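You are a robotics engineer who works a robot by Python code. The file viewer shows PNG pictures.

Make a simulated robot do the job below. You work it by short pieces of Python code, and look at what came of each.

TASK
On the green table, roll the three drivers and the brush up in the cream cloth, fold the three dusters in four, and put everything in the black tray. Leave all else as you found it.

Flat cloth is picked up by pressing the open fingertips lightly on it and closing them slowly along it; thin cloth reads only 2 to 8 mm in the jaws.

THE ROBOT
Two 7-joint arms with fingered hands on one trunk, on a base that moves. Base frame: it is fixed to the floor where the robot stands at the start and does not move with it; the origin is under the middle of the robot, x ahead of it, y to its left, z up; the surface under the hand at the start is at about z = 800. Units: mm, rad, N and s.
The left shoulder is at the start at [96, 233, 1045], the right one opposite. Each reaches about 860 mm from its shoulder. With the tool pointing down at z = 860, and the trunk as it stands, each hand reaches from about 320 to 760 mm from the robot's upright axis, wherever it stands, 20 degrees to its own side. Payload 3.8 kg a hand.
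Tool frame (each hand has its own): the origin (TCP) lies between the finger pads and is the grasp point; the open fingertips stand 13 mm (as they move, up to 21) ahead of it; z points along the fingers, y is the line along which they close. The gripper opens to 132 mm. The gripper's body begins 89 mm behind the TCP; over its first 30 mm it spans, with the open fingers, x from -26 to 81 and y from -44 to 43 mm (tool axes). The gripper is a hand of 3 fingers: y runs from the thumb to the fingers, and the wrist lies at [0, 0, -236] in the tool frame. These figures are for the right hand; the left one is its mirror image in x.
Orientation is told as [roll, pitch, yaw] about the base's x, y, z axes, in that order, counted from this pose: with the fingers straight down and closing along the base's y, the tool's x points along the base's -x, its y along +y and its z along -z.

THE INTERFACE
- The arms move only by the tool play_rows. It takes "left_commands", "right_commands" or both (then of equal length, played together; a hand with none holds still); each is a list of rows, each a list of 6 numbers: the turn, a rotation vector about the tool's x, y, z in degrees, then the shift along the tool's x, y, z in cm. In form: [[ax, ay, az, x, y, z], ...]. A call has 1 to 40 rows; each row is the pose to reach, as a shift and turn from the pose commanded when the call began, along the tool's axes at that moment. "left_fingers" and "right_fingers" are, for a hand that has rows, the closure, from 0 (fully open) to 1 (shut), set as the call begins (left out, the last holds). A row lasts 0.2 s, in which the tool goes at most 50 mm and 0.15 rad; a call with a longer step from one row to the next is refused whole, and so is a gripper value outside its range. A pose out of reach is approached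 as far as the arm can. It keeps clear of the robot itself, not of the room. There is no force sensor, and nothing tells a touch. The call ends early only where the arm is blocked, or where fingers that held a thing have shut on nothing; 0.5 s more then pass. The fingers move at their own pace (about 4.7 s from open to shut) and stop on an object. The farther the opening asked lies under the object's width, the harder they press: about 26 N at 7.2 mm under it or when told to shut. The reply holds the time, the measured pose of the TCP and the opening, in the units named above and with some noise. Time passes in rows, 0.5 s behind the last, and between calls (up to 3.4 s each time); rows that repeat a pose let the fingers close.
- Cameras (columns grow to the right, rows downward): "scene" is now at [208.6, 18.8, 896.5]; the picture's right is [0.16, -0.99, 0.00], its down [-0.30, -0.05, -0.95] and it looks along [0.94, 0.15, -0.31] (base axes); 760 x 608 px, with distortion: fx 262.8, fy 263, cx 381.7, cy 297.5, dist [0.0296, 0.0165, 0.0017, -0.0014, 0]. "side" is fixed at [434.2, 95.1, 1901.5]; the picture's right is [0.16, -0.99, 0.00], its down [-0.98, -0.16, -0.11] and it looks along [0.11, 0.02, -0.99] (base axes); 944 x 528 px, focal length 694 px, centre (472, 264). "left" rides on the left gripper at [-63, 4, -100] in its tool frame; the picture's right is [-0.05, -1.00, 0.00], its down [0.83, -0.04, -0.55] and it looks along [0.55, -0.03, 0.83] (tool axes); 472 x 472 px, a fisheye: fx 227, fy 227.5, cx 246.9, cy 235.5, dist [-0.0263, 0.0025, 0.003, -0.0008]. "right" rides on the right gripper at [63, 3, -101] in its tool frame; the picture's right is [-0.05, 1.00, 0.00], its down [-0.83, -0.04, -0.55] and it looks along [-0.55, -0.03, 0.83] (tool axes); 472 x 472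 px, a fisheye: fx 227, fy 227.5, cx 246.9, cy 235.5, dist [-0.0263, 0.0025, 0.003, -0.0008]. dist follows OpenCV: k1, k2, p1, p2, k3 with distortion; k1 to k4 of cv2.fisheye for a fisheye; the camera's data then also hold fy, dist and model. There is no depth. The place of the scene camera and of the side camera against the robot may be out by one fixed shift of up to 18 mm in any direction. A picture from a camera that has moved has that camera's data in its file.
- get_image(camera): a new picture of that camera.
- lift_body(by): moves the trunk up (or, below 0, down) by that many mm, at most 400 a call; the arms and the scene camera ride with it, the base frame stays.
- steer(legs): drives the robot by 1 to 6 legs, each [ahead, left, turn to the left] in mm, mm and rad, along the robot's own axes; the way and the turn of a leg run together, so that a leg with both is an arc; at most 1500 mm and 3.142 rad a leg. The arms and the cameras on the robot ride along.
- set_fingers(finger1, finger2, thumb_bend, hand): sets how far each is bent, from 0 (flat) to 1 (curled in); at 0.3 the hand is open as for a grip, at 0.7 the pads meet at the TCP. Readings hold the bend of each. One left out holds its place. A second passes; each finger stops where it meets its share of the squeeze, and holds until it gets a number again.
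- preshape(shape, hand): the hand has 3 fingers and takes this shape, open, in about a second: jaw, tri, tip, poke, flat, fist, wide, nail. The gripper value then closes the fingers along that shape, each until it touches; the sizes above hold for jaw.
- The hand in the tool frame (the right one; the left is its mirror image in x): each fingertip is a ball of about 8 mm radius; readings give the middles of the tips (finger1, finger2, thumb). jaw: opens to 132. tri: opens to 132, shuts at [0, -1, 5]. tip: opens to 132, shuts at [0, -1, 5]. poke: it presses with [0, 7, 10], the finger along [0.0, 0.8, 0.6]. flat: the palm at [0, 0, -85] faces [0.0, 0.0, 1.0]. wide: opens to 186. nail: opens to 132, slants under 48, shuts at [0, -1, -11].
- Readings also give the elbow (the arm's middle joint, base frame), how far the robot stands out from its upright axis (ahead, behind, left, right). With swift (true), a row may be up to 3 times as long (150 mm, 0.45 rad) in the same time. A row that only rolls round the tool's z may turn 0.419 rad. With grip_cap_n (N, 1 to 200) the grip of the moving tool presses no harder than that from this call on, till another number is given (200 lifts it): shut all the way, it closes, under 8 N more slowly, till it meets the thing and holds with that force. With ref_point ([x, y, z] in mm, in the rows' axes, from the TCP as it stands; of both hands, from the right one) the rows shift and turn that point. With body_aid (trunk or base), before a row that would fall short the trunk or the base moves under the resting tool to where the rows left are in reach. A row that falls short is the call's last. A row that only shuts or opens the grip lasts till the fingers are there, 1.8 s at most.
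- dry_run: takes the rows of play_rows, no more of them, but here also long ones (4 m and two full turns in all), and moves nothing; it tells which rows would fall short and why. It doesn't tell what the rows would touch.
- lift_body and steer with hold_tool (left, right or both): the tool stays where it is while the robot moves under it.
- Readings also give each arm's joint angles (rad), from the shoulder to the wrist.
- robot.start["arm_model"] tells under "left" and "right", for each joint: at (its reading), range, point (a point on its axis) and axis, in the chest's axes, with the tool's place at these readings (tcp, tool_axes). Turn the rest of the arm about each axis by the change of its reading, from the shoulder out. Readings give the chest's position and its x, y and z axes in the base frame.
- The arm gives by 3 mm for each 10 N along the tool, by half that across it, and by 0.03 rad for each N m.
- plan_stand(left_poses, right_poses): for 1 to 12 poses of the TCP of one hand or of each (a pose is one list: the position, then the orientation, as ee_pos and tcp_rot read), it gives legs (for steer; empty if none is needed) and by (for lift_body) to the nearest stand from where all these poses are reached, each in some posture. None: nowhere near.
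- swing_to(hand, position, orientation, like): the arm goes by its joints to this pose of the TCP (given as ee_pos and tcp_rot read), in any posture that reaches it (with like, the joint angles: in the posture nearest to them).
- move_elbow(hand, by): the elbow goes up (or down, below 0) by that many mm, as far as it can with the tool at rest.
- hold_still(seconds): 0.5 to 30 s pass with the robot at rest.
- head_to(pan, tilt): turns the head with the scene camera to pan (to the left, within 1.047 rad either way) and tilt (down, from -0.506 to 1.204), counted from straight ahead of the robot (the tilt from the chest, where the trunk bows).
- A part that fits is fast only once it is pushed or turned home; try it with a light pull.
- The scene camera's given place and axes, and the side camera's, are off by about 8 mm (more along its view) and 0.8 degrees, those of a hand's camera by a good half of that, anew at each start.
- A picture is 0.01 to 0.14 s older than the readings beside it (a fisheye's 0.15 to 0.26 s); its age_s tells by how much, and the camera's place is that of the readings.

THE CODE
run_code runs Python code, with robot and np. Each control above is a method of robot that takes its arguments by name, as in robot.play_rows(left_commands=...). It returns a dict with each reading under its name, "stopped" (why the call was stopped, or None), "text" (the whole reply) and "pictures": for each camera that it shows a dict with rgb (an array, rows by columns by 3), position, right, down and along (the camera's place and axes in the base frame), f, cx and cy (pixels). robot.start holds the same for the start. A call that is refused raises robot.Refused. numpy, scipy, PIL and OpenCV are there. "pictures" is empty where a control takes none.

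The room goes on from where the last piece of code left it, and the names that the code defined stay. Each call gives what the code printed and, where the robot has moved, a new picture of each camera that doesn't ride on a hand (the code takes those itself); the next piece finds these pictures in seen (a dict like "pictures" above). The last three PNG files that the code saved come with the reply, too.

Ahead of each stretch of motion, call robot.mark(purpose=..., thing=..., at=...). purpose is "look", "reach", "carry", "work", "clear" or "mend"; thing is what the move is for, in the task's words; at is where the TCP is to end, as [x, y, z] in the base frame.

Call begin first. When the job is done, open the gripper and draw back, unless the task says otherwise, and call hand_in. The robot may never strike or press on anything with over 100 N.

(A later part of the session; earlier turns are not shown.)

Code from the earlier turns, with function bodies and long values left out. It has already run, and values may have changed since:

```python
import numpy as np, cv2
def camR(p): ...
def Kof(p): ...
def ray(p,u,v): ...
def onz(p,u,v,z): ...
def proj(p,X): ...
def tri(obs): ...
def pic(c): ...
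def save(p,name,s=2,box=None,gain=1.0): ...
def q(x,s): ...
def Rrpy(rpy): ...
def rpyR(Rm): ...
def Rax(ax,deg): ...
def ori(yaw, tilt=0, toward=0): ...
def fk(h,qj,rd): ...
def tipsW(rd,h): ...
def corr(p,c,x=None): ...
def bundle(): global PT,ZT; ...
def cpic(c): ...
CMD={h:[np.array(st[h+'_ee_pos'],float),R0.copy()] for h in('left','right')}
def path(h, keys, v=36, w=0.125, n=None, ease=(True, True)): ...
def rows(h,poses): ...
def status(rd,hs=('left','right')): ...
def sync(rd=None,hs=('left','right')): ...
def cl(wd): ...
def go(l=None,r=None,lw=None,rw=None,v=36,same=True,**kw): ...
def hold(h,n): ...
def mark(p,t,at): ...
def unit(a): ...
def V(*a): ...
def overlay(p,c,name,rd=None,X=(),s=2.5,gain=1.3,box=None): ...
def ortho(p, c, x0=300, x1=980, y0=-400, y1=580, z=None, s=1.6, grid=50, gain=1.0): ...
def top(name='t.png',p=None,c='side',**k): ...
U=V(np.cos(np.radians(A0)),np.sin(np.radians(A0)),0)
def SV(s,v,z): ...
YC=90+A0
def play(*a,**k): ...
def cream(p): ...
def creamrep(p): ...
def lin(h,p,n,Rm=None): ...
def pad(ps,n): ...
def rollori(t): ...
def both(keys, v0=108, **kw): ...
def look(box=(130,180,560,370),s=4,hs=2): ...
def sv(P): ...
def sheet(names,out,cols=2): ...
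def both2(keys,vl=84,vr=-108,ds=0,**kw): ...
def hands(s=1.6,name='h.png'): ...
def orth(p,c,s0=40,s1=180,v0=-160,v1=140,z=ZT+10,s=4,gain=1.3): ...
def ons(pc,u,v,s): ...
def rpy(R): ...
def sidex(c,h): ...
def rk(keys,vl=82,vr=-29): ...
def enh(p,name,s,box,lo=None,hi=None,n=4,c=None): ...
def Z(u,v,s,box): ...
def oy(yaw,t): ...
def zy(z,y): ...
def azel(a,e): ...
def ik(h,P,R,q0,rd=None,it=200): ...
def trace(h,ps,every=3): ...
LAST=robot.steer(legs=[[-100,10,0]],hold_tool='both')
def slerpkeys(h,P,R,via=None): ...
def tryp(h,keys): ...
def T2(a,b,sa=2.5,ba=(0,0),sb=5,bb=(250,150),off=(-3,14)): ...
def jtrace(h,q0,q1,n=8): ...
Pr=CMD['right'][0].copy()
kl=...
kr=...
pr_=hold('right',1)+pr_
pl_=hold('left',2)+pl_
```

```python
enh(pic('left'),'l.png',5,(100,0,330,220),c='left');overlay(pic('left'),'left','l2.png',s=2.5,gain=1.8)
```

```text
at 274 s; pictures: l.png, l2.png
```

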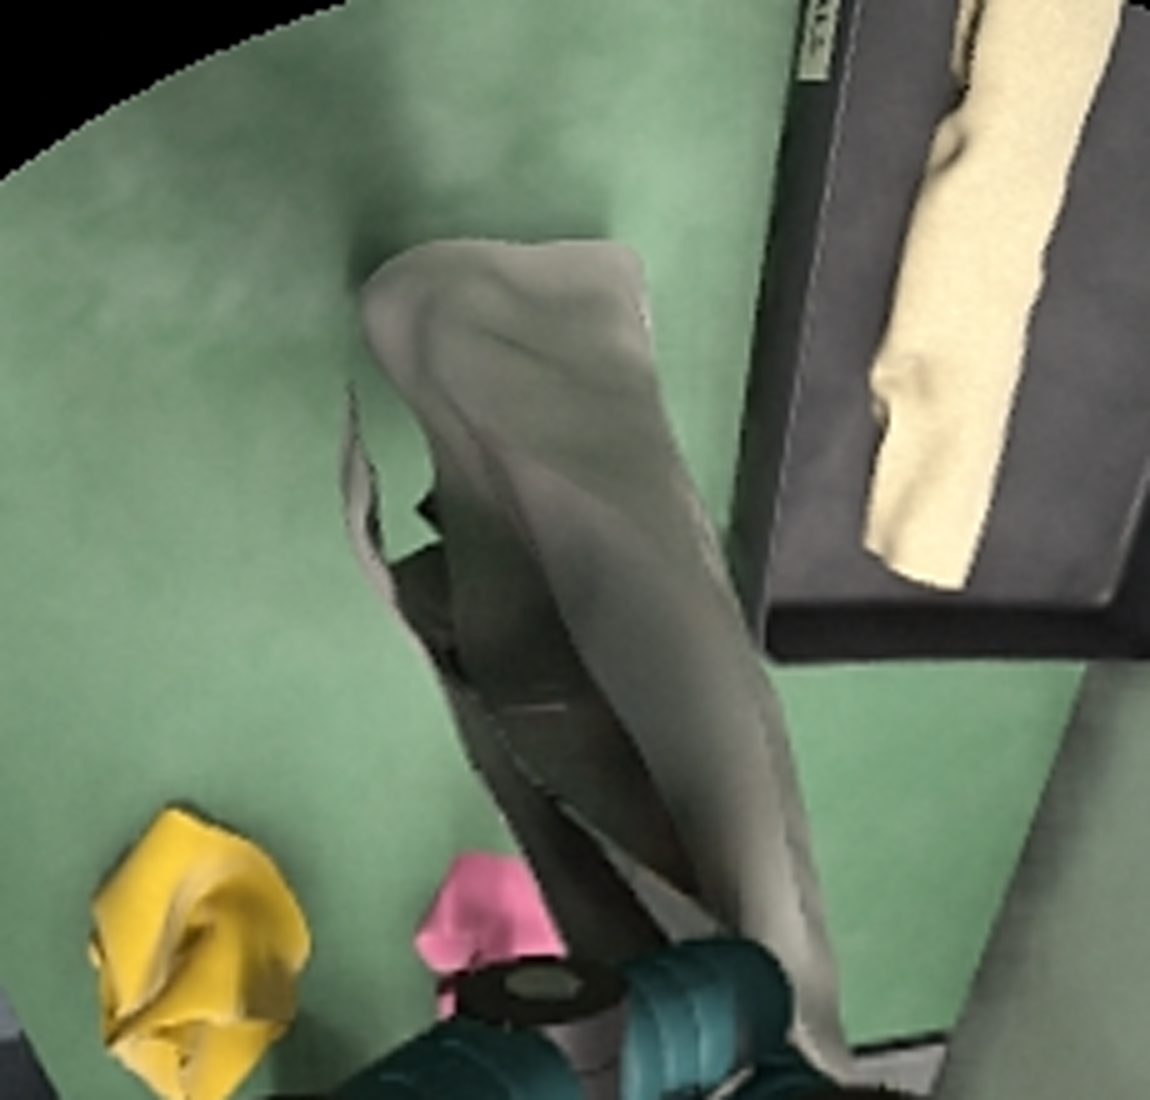

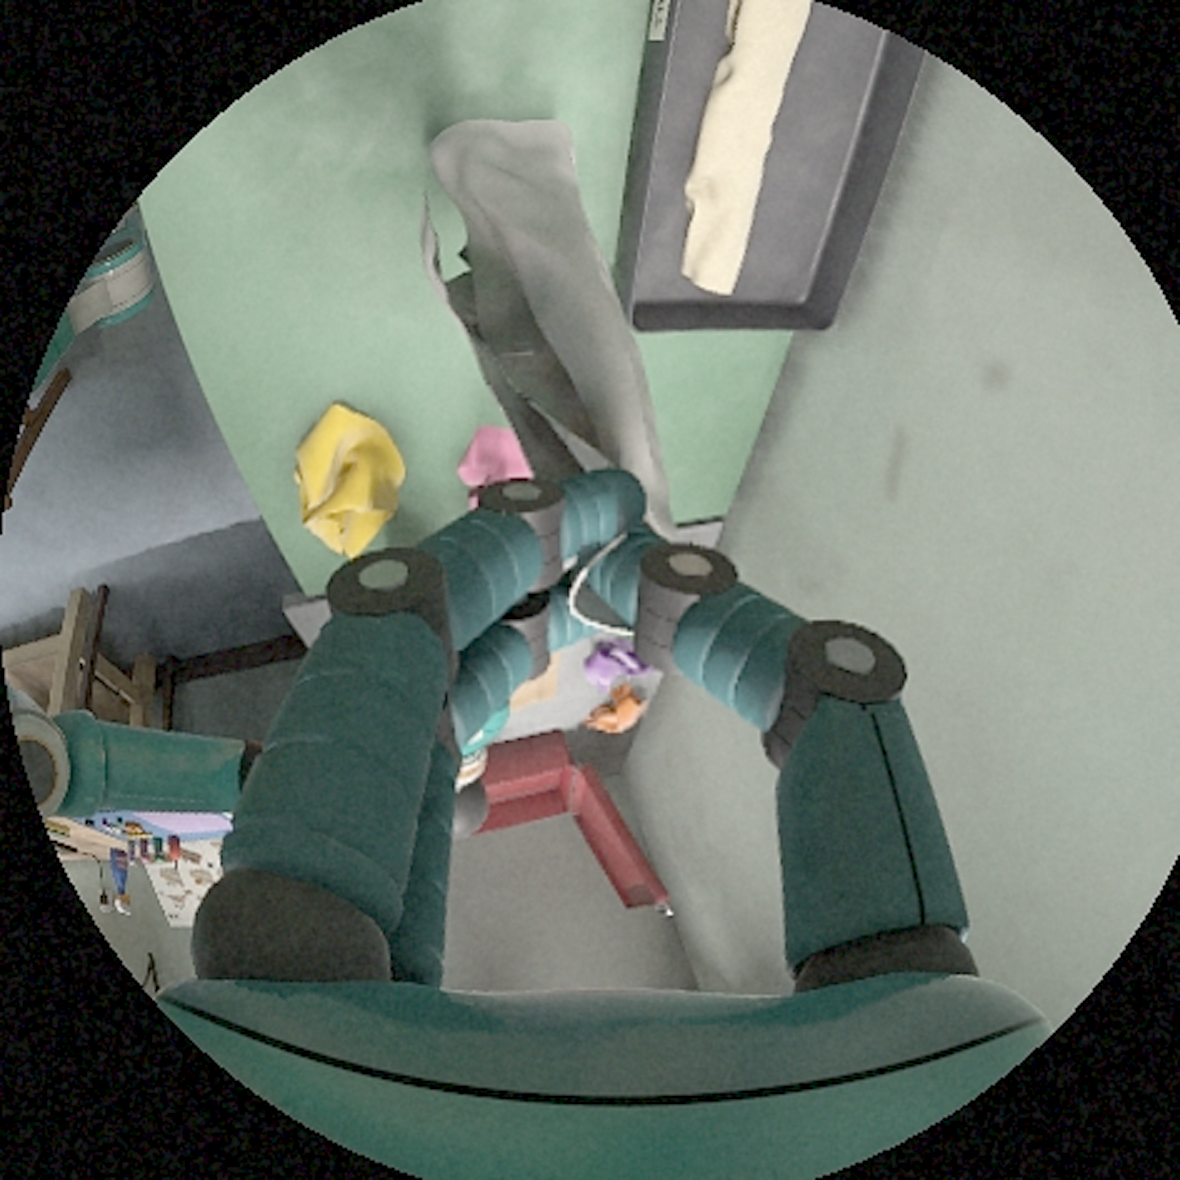

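```python
cl_=cpic('left');cs=cpic('scene');cr=cpic('right')
def L_(u,v): return (cl_,*Z(u,v,5,(100,0)))
def S_(u,v): return (cs,*Z(u-6,v+28,10,(312,250)))
def R_(u,v): return (cr,*Z(u,v,8,(195,85)))
for nm,o in [('C',[L_(350,382),S_(290,440)]),('B',[S_(660,1140),R_(268,52)]),('rightfold',[S_(980,710),R_(128,200)]),('frontfold',[S_(712,560),R_(700,700)]),('A',[L_(418,510),S_(600,670)]),('A',[R_(580,545),S_(600,670)]),('leftbulge',[L_(430,243),S_(105,695)]),('lb2',[L_(365,300),S_(200,660)]),('lb2',[R_(692,635),S_(200,660)]),('in',[L_(435,460),S_(450,672)])]:
    X,e=tri(o);print(nm,X,np.round(e,1))
print(tipsW(LAST,'left'))
```

```text
C [570.6 106.2 935.8] [0.8 0.8]
B [677.6  68.1 817.8] [1.8 1.8]
rightfold [677.3  10.9 882.4] [7.9 7.9]
frontfold [579.8  52.8 926.1] [6.4 6.4]
A [590.6  63.8 905.9] [4.8 4.8]
A [604.7  70.3 905.1] [2.4 2.4]
leftbulge [588.7 135.6 900.4] [1.6 1.6]
lb2 [574.3 119.9 906.3] [0. 0.]
lb2 [582.2 122.5 908.7] [3.1 3.1]
in [593.2  82.  906.2] [8. 8.]
[[ 599.4   93.3 1124.7]
 [ 597.    71.  1133.9]
 [ 601.1   84.5 1132.7]]
at 274 s; pictures: none, as the robot has not moved
```

```python
kl=[(V(597,70,1145),ori(138,33,-62),36),(V(600,55,1150),ori(180,38,-75),36)]
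trace('left',path('left',kl),4);o=go(l=kl,dry=True)
if 'every row' in o['text']:
    mark('work','white duster',V(600,55,1150));go(l=kl)
    overlay(pic('left'),'left','a.png',s=2,gain=1.6);overlay(pic('right'),'right','b.png',s=2,gain=1.3);sheet(['a.png','b.png'],'h.png');enh(pic('scene'),'c.png',4,(270,130,520,410),c='scene',lo=0)
```

```text
3 [2.38, 0.9, -0.95, 1.33, -1.35, 1.63, 1.44] 0.0 elbow [ 378.  370. 1172.] wrist [ 527.  175. 1343.]
7 [2.37, 0.9, -0.95, 1.29, -1.27, 1.59, 1.88] 0.0 elbow [ 379.  370. 1170.] wrist [ 538.  184. 1343.]
11 [2.37, 0.88, -0.96, 1.21, -1.18, 1.57, 2.31] 0.0 elbow [ 382.  365. 1168.] wrist [ 555.  191. 1340.]
14 [2.36, 0.88, -0.96, 1.19, -1.14, 1.55, 2.52] 0.0 elbow [ 383.  364. 1166.] wrist [ 562.  196. 1336.]
every row is in reach
left fingertips at the last pose, as now bent (base frame): [[589.0, 49.0, 1145.0], [612.0, 49.0, 1150.0], [600.0, 54.0, 1147.0]]
left [599.1, 54.7, 1149.8] err [-0.9 -0.3 -0.2] [-0.1  0.2 -0. ] w 0.0 tips [[-11.8, 2.0, 6.1], [12.3, 4.2, 5.2], [-0.6, -1.0, 2.9]] q [2.37, 0.89, -0.98, 1.19, -1.13, 1.53, 2.52]
at 280 s; pictures: scene, side, h.png, c.png
```

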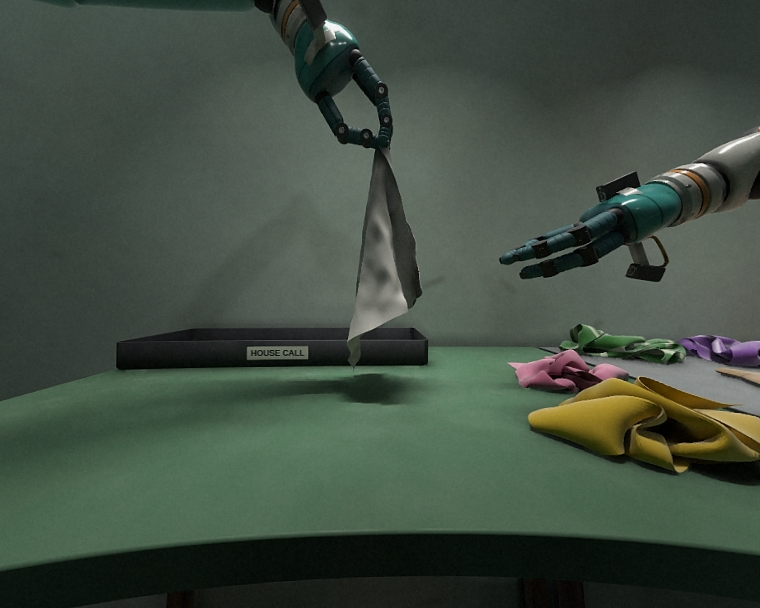

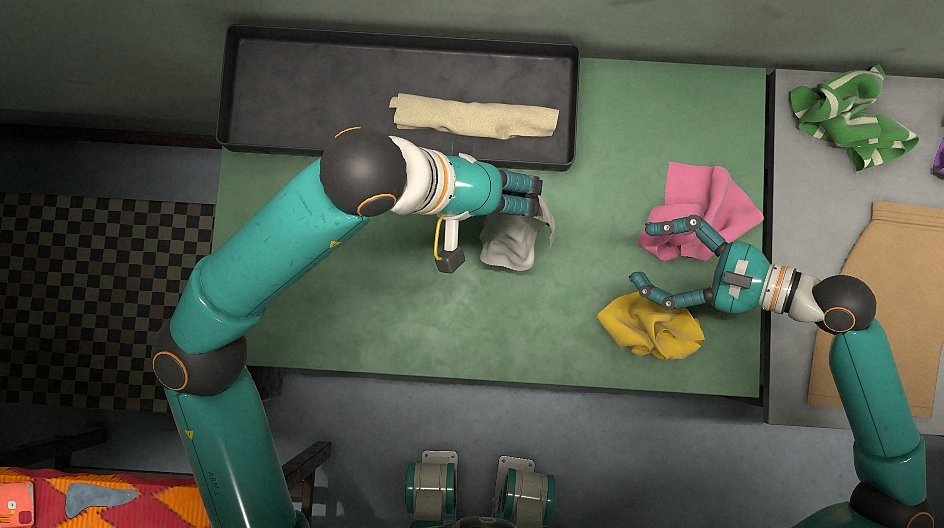

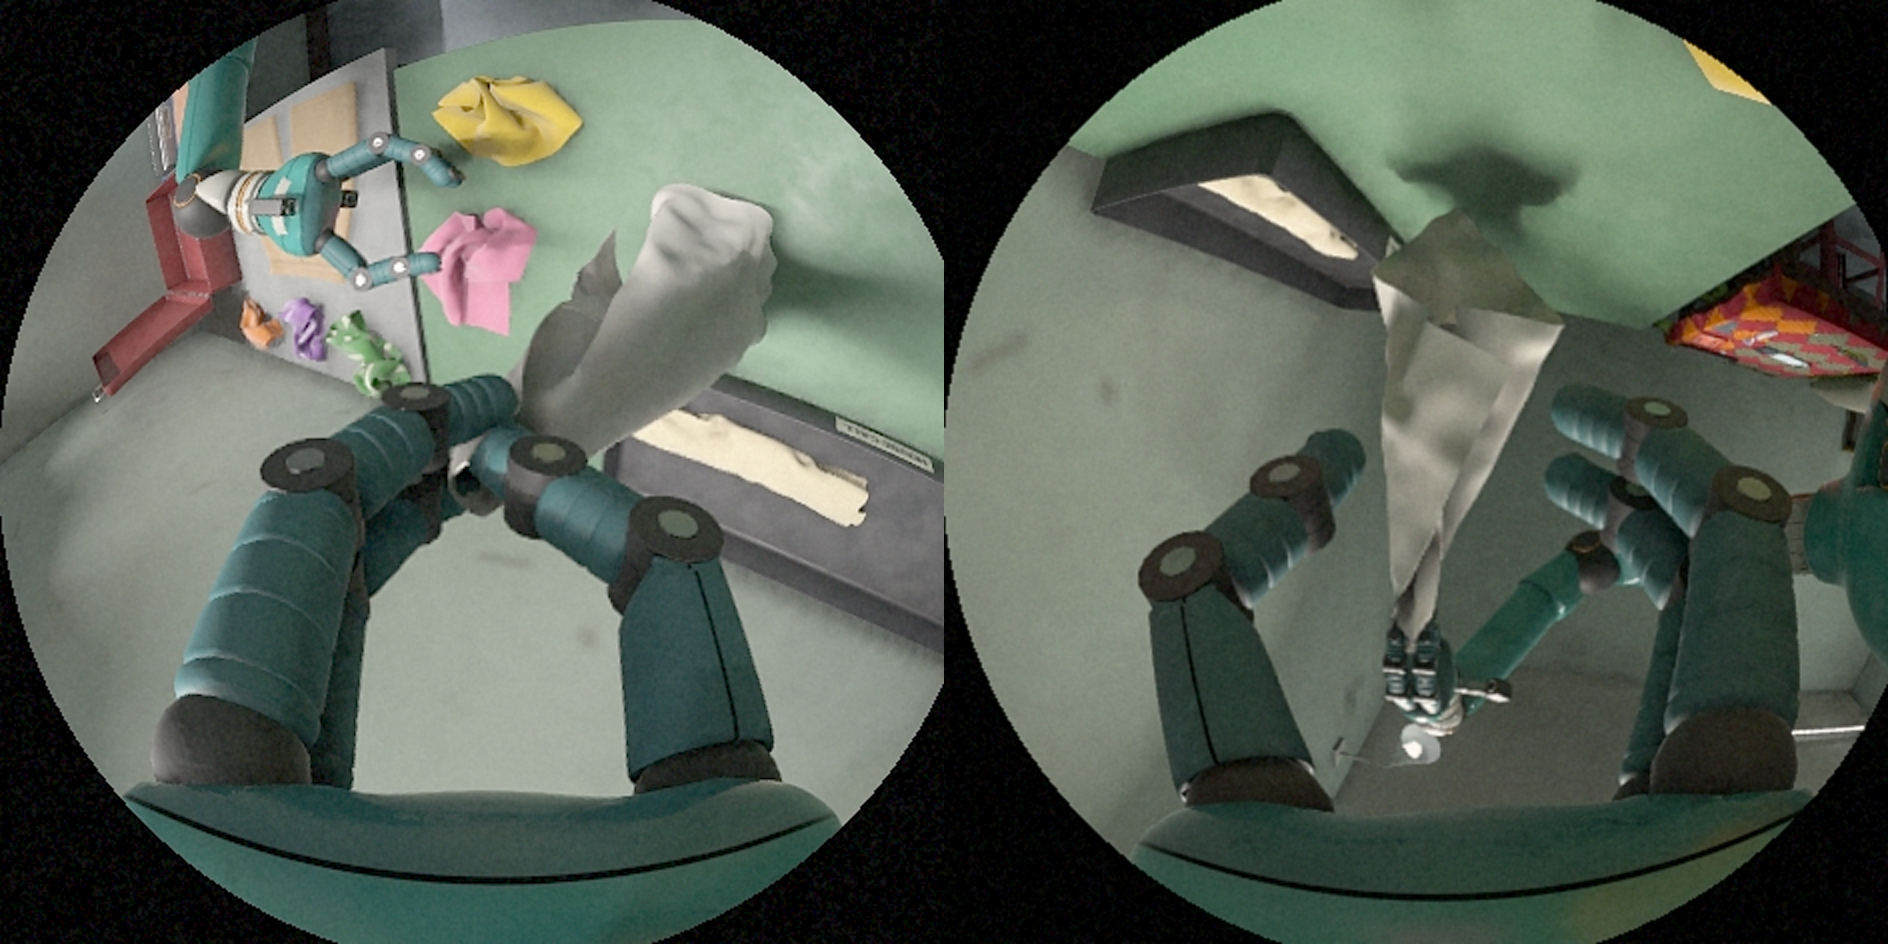

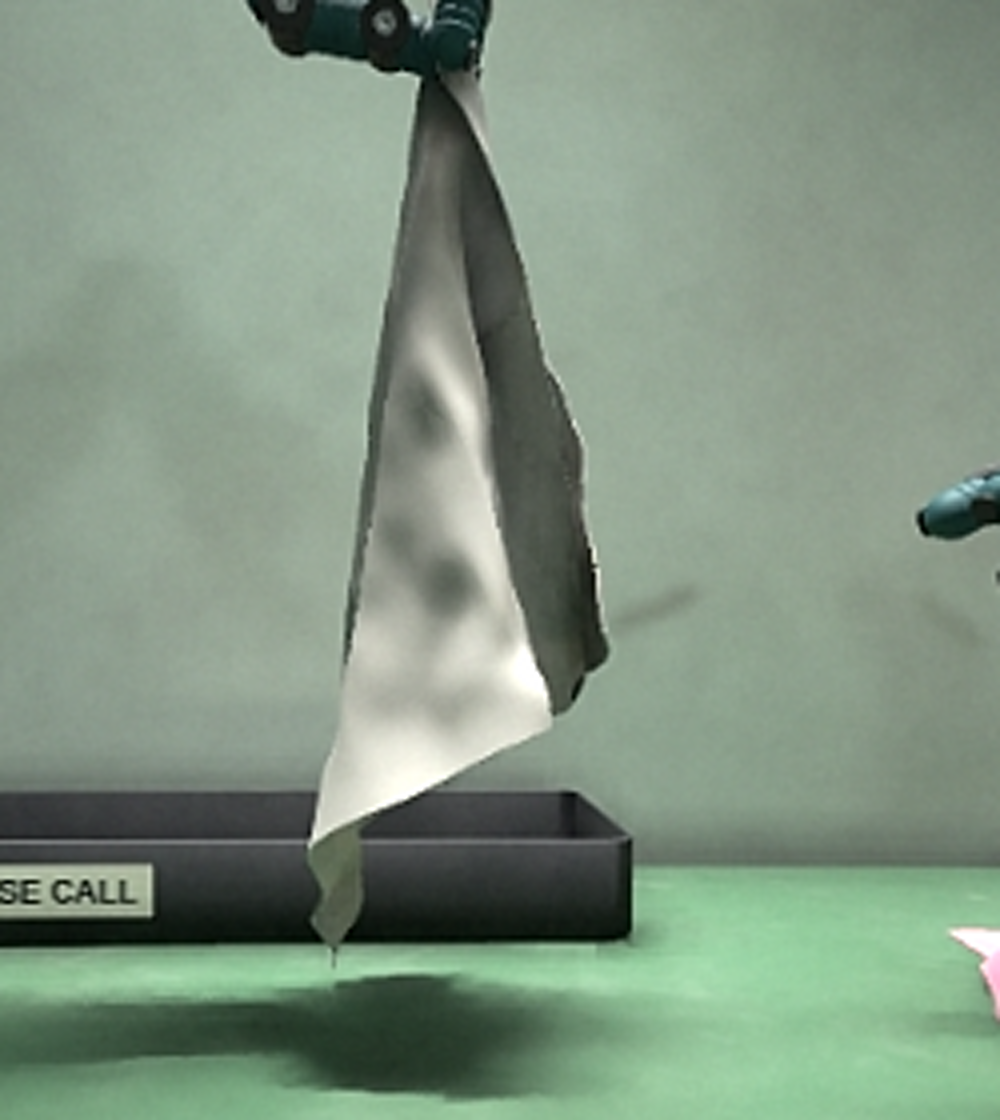

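```python
cl_=cpic('left');cs=cpic('scene');cr=cpic('right');cd=cpic('side')
L_=lambda u,v:(cl_,*Z(u,v,2,(0,0)));R_=lambda u,v:(cr,*Z(u-944,v,2,(0,0)));S_=lambda u,v:(cs,*Z(u-2,v+11,4,(270,130)))
for nm,o in [('C lr',[L_(616,229),R_(1501,362)]),('C rs',[R_(1501,362),S_(607,655)]),('C d',[R_(1501,362),(cd,551,247)]),('fold',[R_(1428,320),S_(590,672)]),('bulge',[L_(660,188),S_(552,722)]),('bulge',[R_(1563,324),S_(552,722)]),('A',[R_(1458,315),S_(556,716)]),('B',[R_(1459,208),S_(333,965)])]:
    X,e=tri(o);print(nm,X,np.round(e,1))
enh(pic('side'),'s.png',10,(470,180,570,280),c='side');enh(pic('right'),'r.png',7,(200,90,330,260),c='right')
```

```text
C lr [581.8   0.1 948.1] [1.9 1.9]
C rs [583.7   0.9 943.1] [5.2 5.2]
C d [581.8   1.7 948. ] [1.9 1.9]
fold [627.    3.6 932. ] [0.5 0.5]
bulge [549.2  18.1 918.1] [1.6 1.6]
bulge [551.9  19.5 917.4] [0.1 0.1]
A [612.4  17.3 920.2] [4.5 4.5]
B [635.7 102.8 819.3] [2.2 2.2]
at 280 s; pictures: s.png, r.png
```

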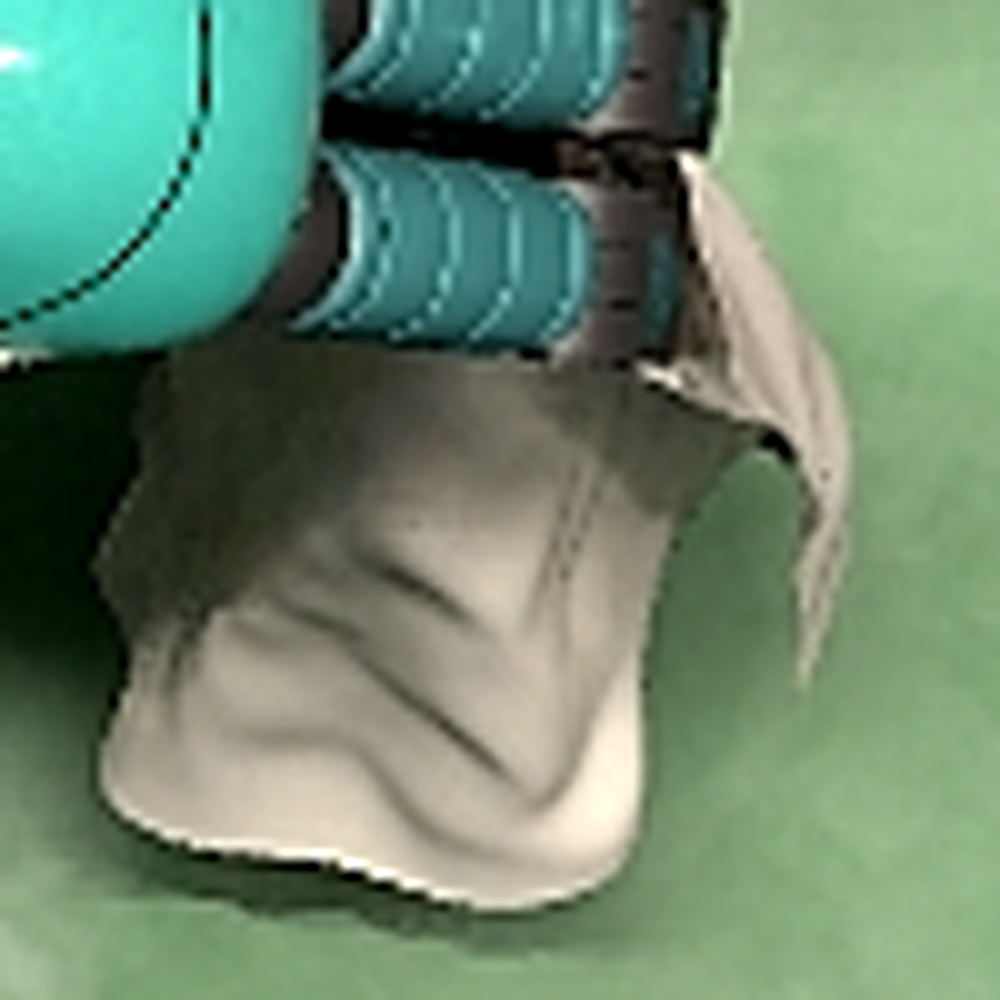

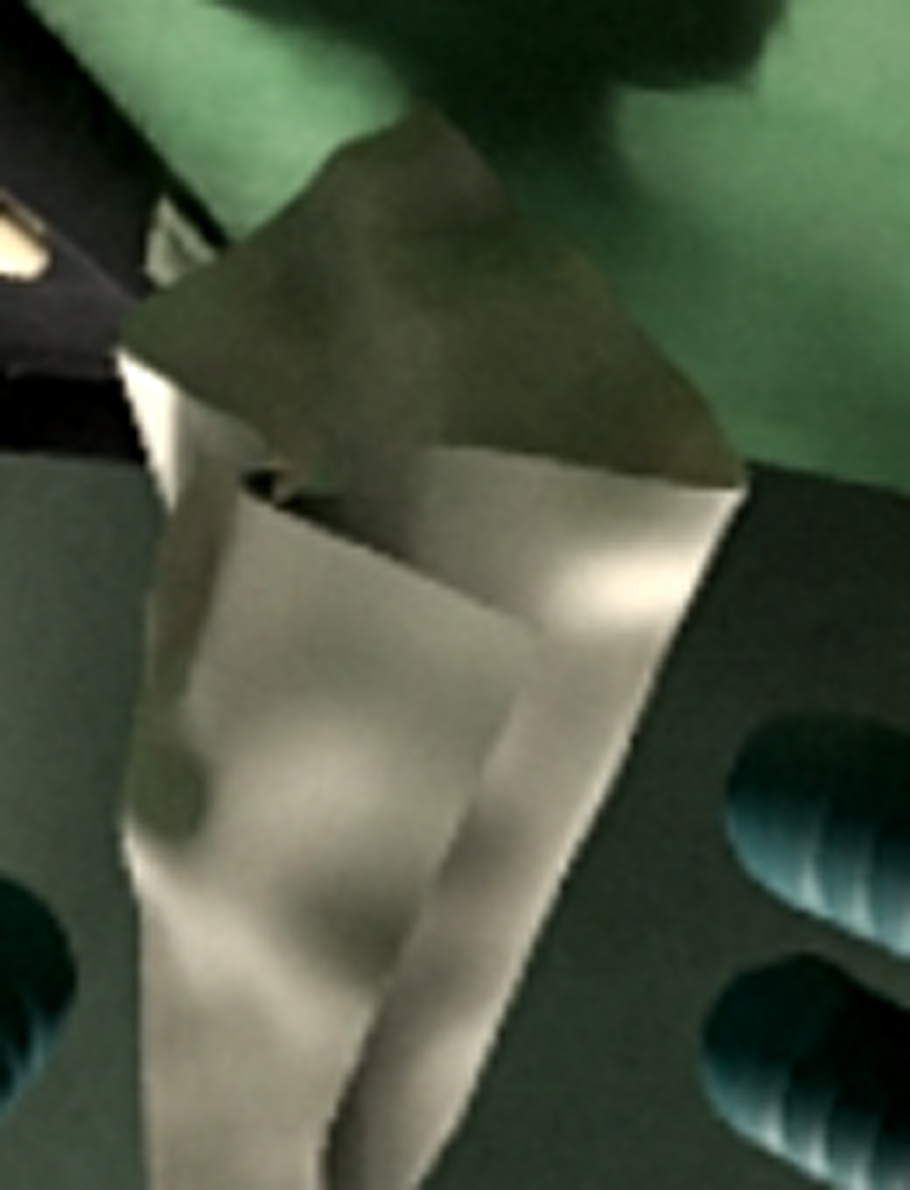

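```python
RC=zy(azel(47,-12),azel(137,0));G=V(600,-4,958)
print([np.round(G+RC@t) for t in (V(12,20,5),V(-12,20,5),V(0,-21,4))])
kr=[(V(555,-55,968),zy(azel(58,-17),azel(148,0)),22),(G+V(-48,-1,0),RC,16)]
trace('right',path('right',kr),2);o=go(r=kr,dry=True)
if 'every row' in o['text']:
    mark('reach','white duster',G);go(r=kr,rw=24);print(LAST['right_elbow'])
    overlay(pic('left'),'left','a.png',s=4,gain=1.3,box=(190,40,420,270));overlay(pic('right'),'right','b.png',s=4,gain=1.5,box=(130,70,360,300));sheet(['a.png','b.png'],'h.png');enh(pic('side'),'s.png',8,(470,180,620,320),c='side')
```

```text
[array([587.,  11., 945.]), array([590.,  15., 969.]), array([618., -15., 957.])]
1 [1.0, 1.42, -0.2, 1.93, 2.21, -0.81, -2.46] 0.0 elbow [ 288. -495.  982.] wrist [ 516. -319. 1062.]
3 [1.03, 1.58, -0.38, 2.18, 1.97, -0.42, -1.99] 0.0 elbow [ 272. -507. 1026.] wrist [ 464. -278. 1047.]
5 [1.12, 1.53, -0.51, 2.34, 1.04, -0.39, -1.0] 0.0 elbow [ 288. -499. 1017.] wrist [ 427. -235. 1032.]
7 [1.08, 1.23, -0.44, 2.43, 0.62, -0.73, -0.76] 0.0 elbow [ 318. -463.  932.] wrist [ 401. -188. 1013.]
8 [1.08, 1.15, -0.46, 2.45, 0.53, -0.81, -0.73] 0.0 elbow [ 325. -449.  913.] wrist [ 394. -174. 1007.]
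every row is in reach
right fingertips at the last pose, as now bent (base frame): [[529.0, 19.0, 945.0], [532.0, 23.0, 969.0], [579.0, -25.0, 957.0]]
right [551.5, -5.5, 958.0] err [-0.5 -0.5  0. ] [-0.1 -0.1 -0.1] w 24.4 tips [[11.6, 20.6, 4.2], [-12.1, 18.7, 4.7], [0.1, -21.1, 4.1]] q [1.08, 1.15, -0.45, 2.45, 0.52, -0.82, -0.74]
[324.9, -448.9, 912.0]
at 282 s; pictures: scene, side, h.png, s.png
```

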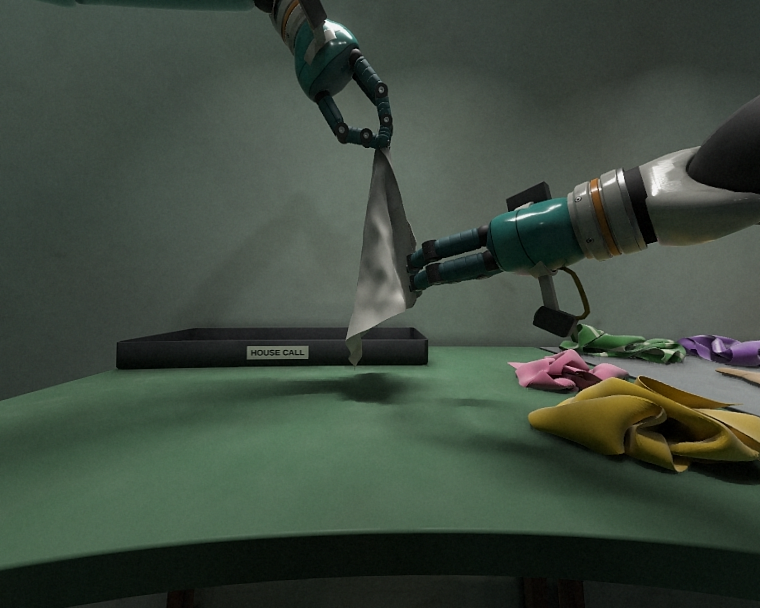

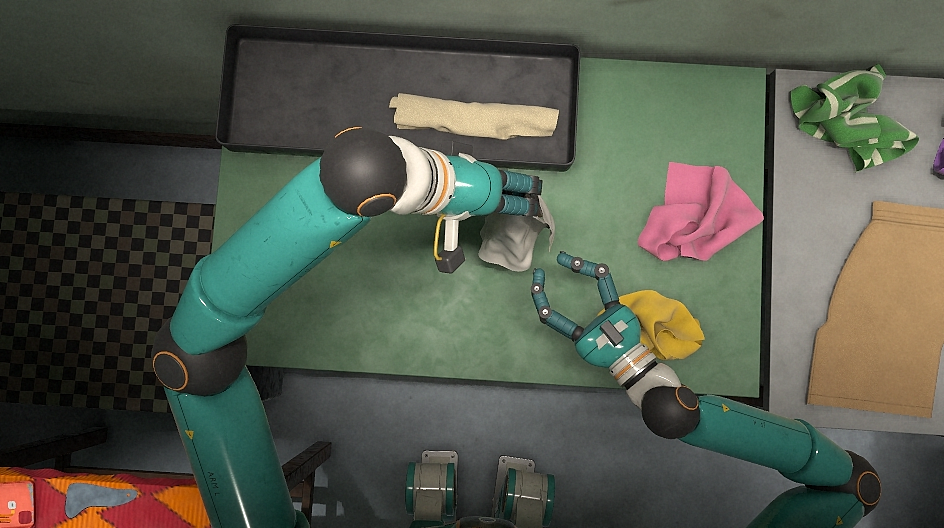

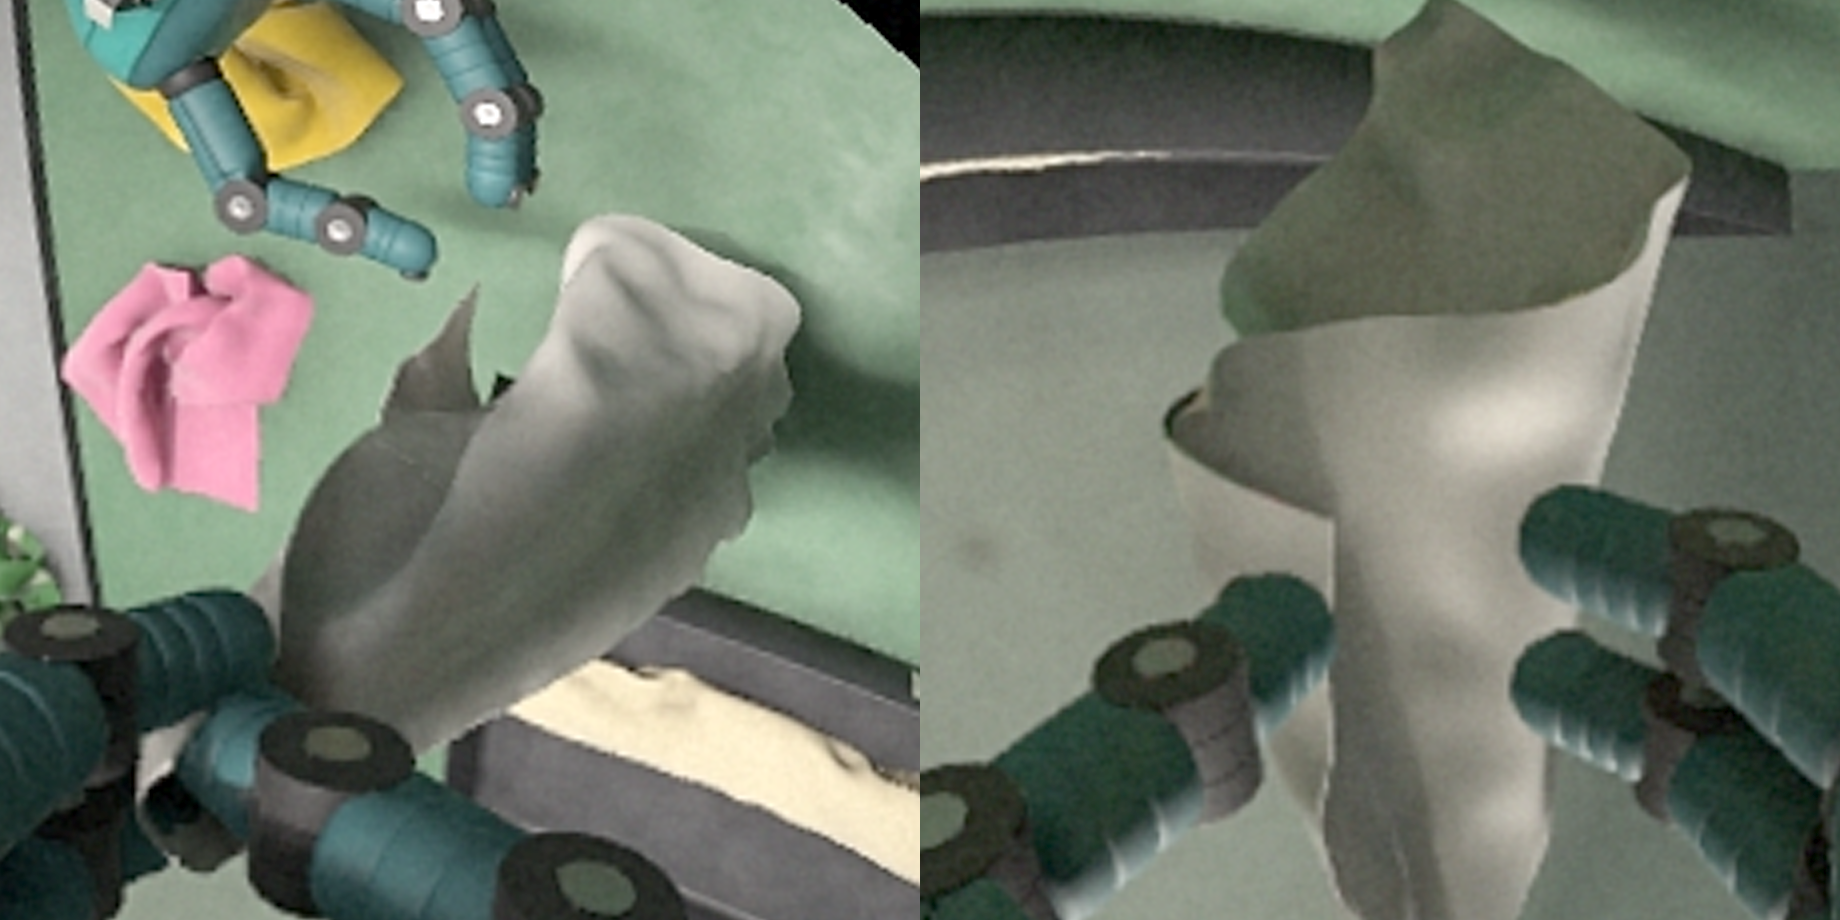

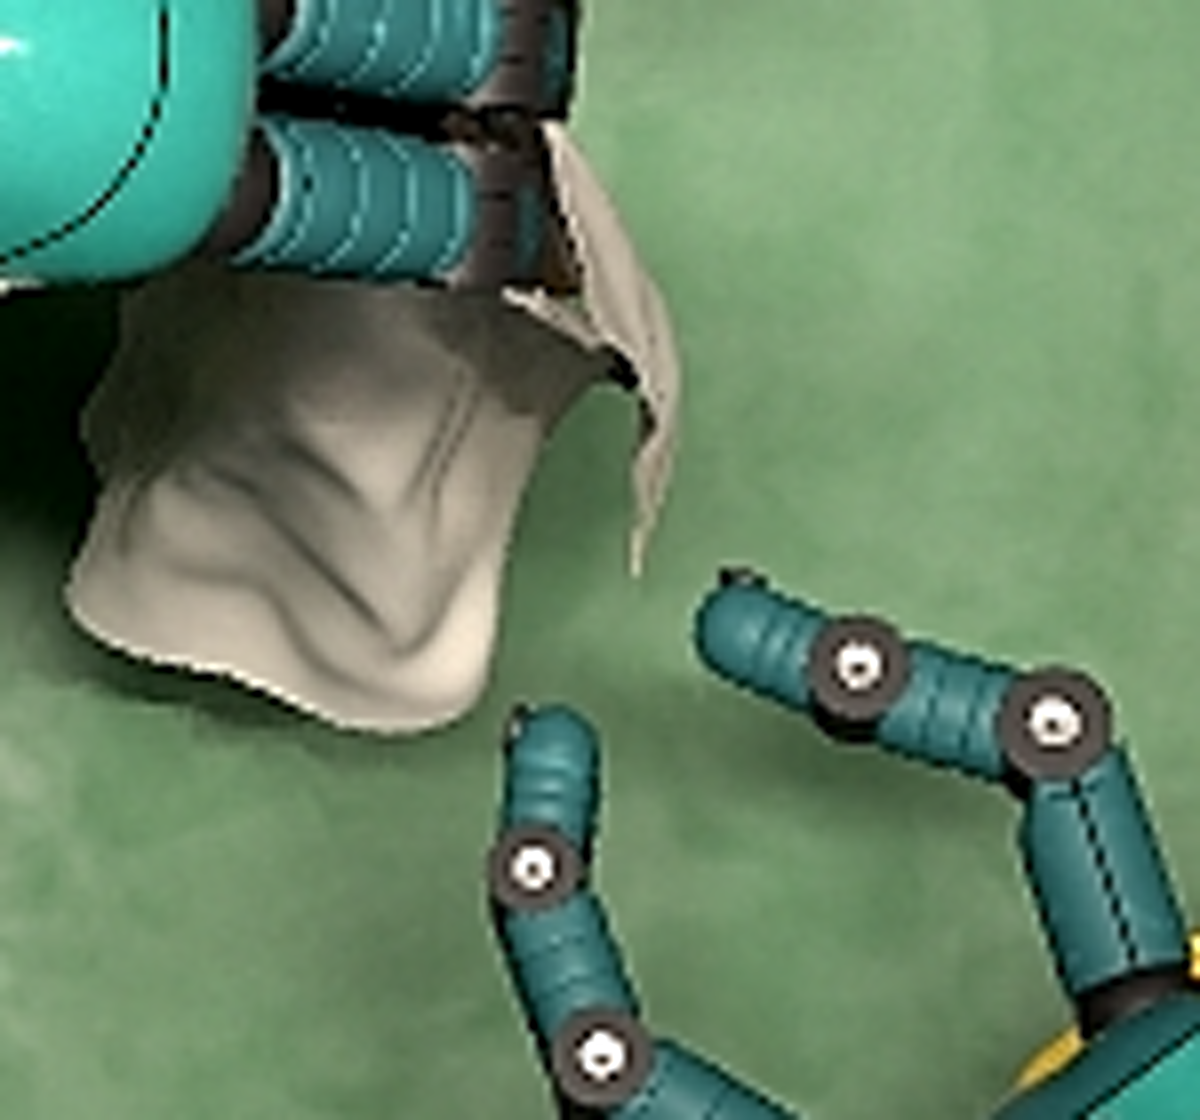

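```python
G=CMD['right'][0]+V(42,2,0)
mark('reach','white duster',G)
go(r=[(G,RC,12)],quiet=True)
enh(pic('side'),'a.png',7,(490,190,600,300))
play(r=pad(lin('right',G+RC@V(0,4,0),3),1),rw=0,grip_cap_n=20)
enh(pic('side'),'b.png',7,(490,190,600,300));sheet(['a.png','b.png'],'s.png')
overlay(pic('left'),'left','a.png',s=4,gain=1.3,box=(190,40,420,270));overlay(pic('right'),'right','b.png',s=4,gain=1.5,box=(130,70,360,300));sheet(['a.png','b.png'],'h.png')
```

```text
right [590.4, -0.9, 958.2] err [-0.7 -0.6  0.2] [-0.1 -0.1  0.1] w 0.0 tips [[12.8, 6.5, 6.1], [-12.3, 5.7, 6.0], [-0.4, -6.8, 3.6]] q [1.16, 1.14, -0.5, 2.31, 0.58, -0.74, -0.8]
at 287 s; pictures: scene, side, s.png, h.png
```

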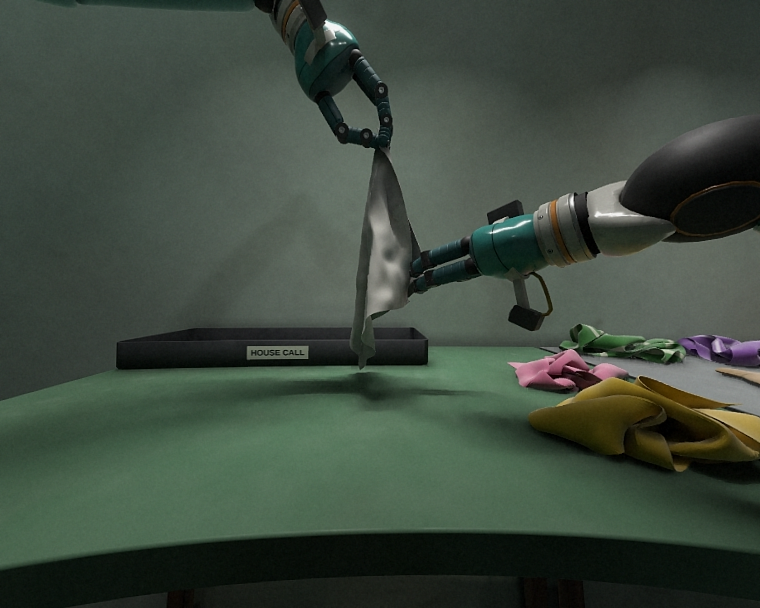

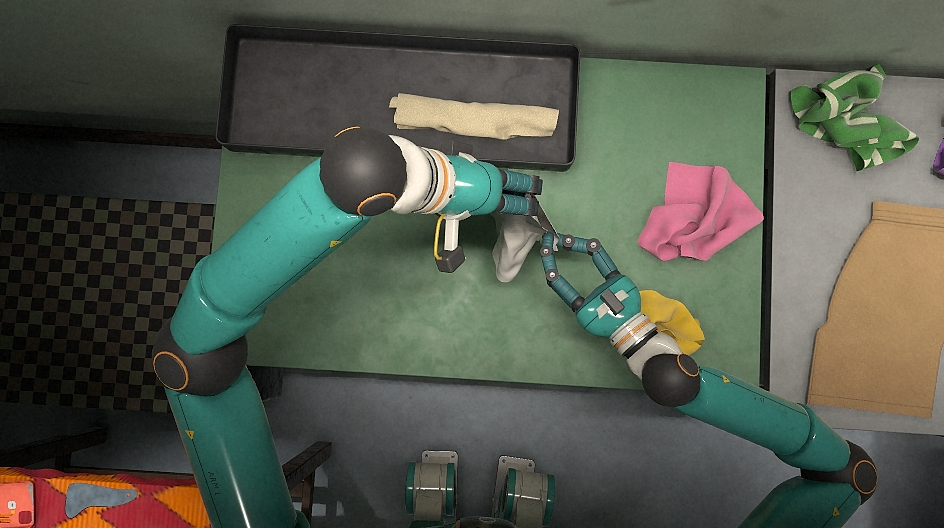

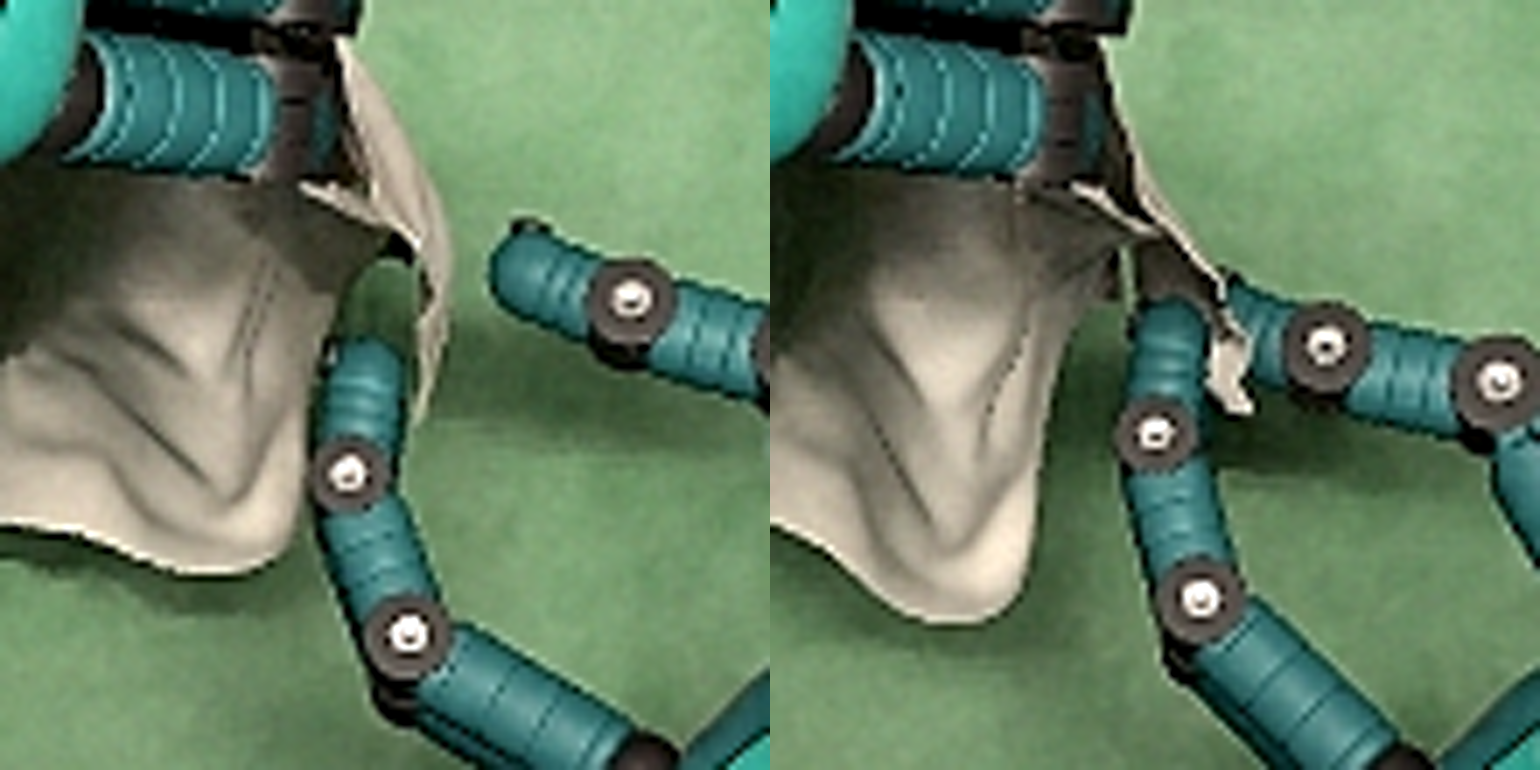

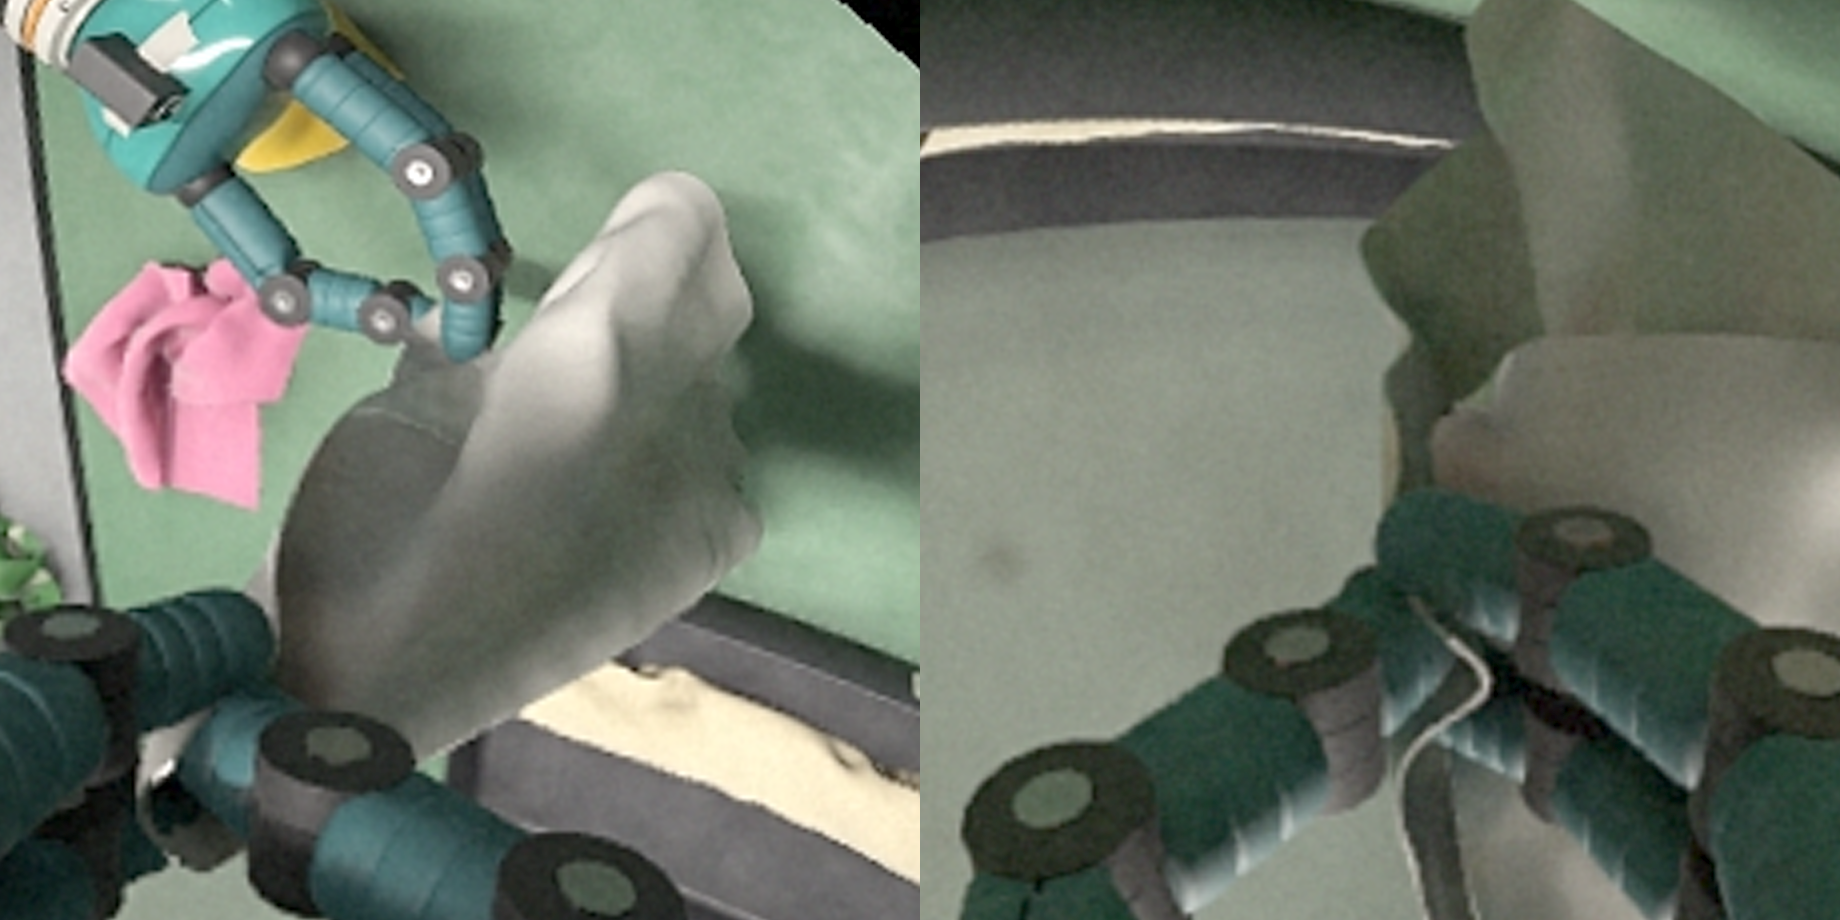

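```python
def RL(t,lean=0,h='left',yaw=None):
    # hand for an edge held along v: t<0 fingers point away from the robot; lean>0 fingers point inward
    sg=-1 if h=='left' else 1
    return Rax(U,sg*lean)@rollori(t)
print(RL(-25,10,'left')[:,2],RL(-25,10,'right')[:,2])
kl=[(V(572,130,1115),ori(137,30,-50),24),(SV(155,97,1055),RL(-28,8,'left'),24)]
kr=[(V(575,-22,1000),zy(azel(45,-38),azel(155,10)),24),(SV(155,-97,1058),RL(-28,8,'right'),24)]
N=max(len(path('left',kl)),len(path('right',kr)));pl_=path('left',kl,n=N);pr_=path('right',kr,n=N)
print([round(np.linalg.norm(a[0]-b[0])) for a,b in zip(pl_,pr_)]);trace('right',pr_,3)
o=play(pl_,pr_,dry=True)
if 'every row' in o['text']:
    mark('work','white duster',SV(155,97,1055));play(pl_,pr_)
    enh(pic('scene'),'c.png',3.5,(220,130,540,440),c='scene',lo=0);hands(s=2)
```

```text
[ 0.4 -0.1 -0.9] [ 0.4  0.2 -0.9]
[195, 190, 184, 181, 179, 178, 177, 177, 176, 176, 177, 180, 183, 188, 191, 194]
2 [1.45, 1.28, -0.58, 2.29, 1.04, -0.95, -0.88] 0.0 elbow [ 362. -444.  998.] wrist [ 439. -169. 1089.]
5 [1.74, 1.25, -0.67, 2.2, 1.29, -1.27, -1.0] 0.0 elbow [ 389. -416. 1047.] wrist [ 442. -144. 1160.]
8 [1.95, 1.16, -0.76, 2.09, 1.39, -1.5, -1.22] 0.0 elbow [ 413. -379. 1081.] wrist [ 445. -109. 1206.]
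11 [2.12, 1.06, -0.84, 1.96, 1.46, -1.67, -1.5] 0.0 elbow [ 427. -340. 1111.] wrist [ 450.  -72. 1242.]
14 [2.21, 0.98, -0.89, 1.88, 1.49, -1.77, -1.7] 0.0 elbow [ 433. -312. 1132.] wrist [ 451.  -43. 1262.]
15 [2.23, 0.97, -0.9, 1.86, 1.49, -1.79, -1.73] 0.0 elbow [ 434. -307. 1135.] wrist [ 450.  -38. 1265.]
every row is in reach
left fingertips at the last pose, as now bent (base frame): [[543.0, 204.0, 1047.0], [544.0, 180.0, 1050.0], [546.0, 193.0, 1053.0]]
right fingertips at the last pose, as now bent (base frame): [[560.0, -12.0, 1051.0], [557.0, 12.0, 1052.0], [564.0, 0.0, 1057.0]]
left [543.6, 193.1, 1055.0] err [0.1 0.2 0. ] [ 0.1  0.1 -0.2] w 0.0 tips [[-11.8, 2.0, 6.1], [12.3, 4.2, 5.2], [-0.6, -1.0, 2.9]] q [2.24, 1.25, -0.99, 1.96, -1.53, 1.66, 1.28]
right [558.2, -0.3, 1057.9] err [-0.5  0.2 -0.1] [ 0.1  0.1 -0.2] w 0.0 tips [[11.3, 1.3, 5.5], [-12.3, 4.5, 7.5], [-0.5, -4.6, 4.0]] q [2.26, 0.99, -0.95, 1.87, 1.51, -1.76, -1.72]
at 291 s; pictures: scene, side, c.png, h.png
```

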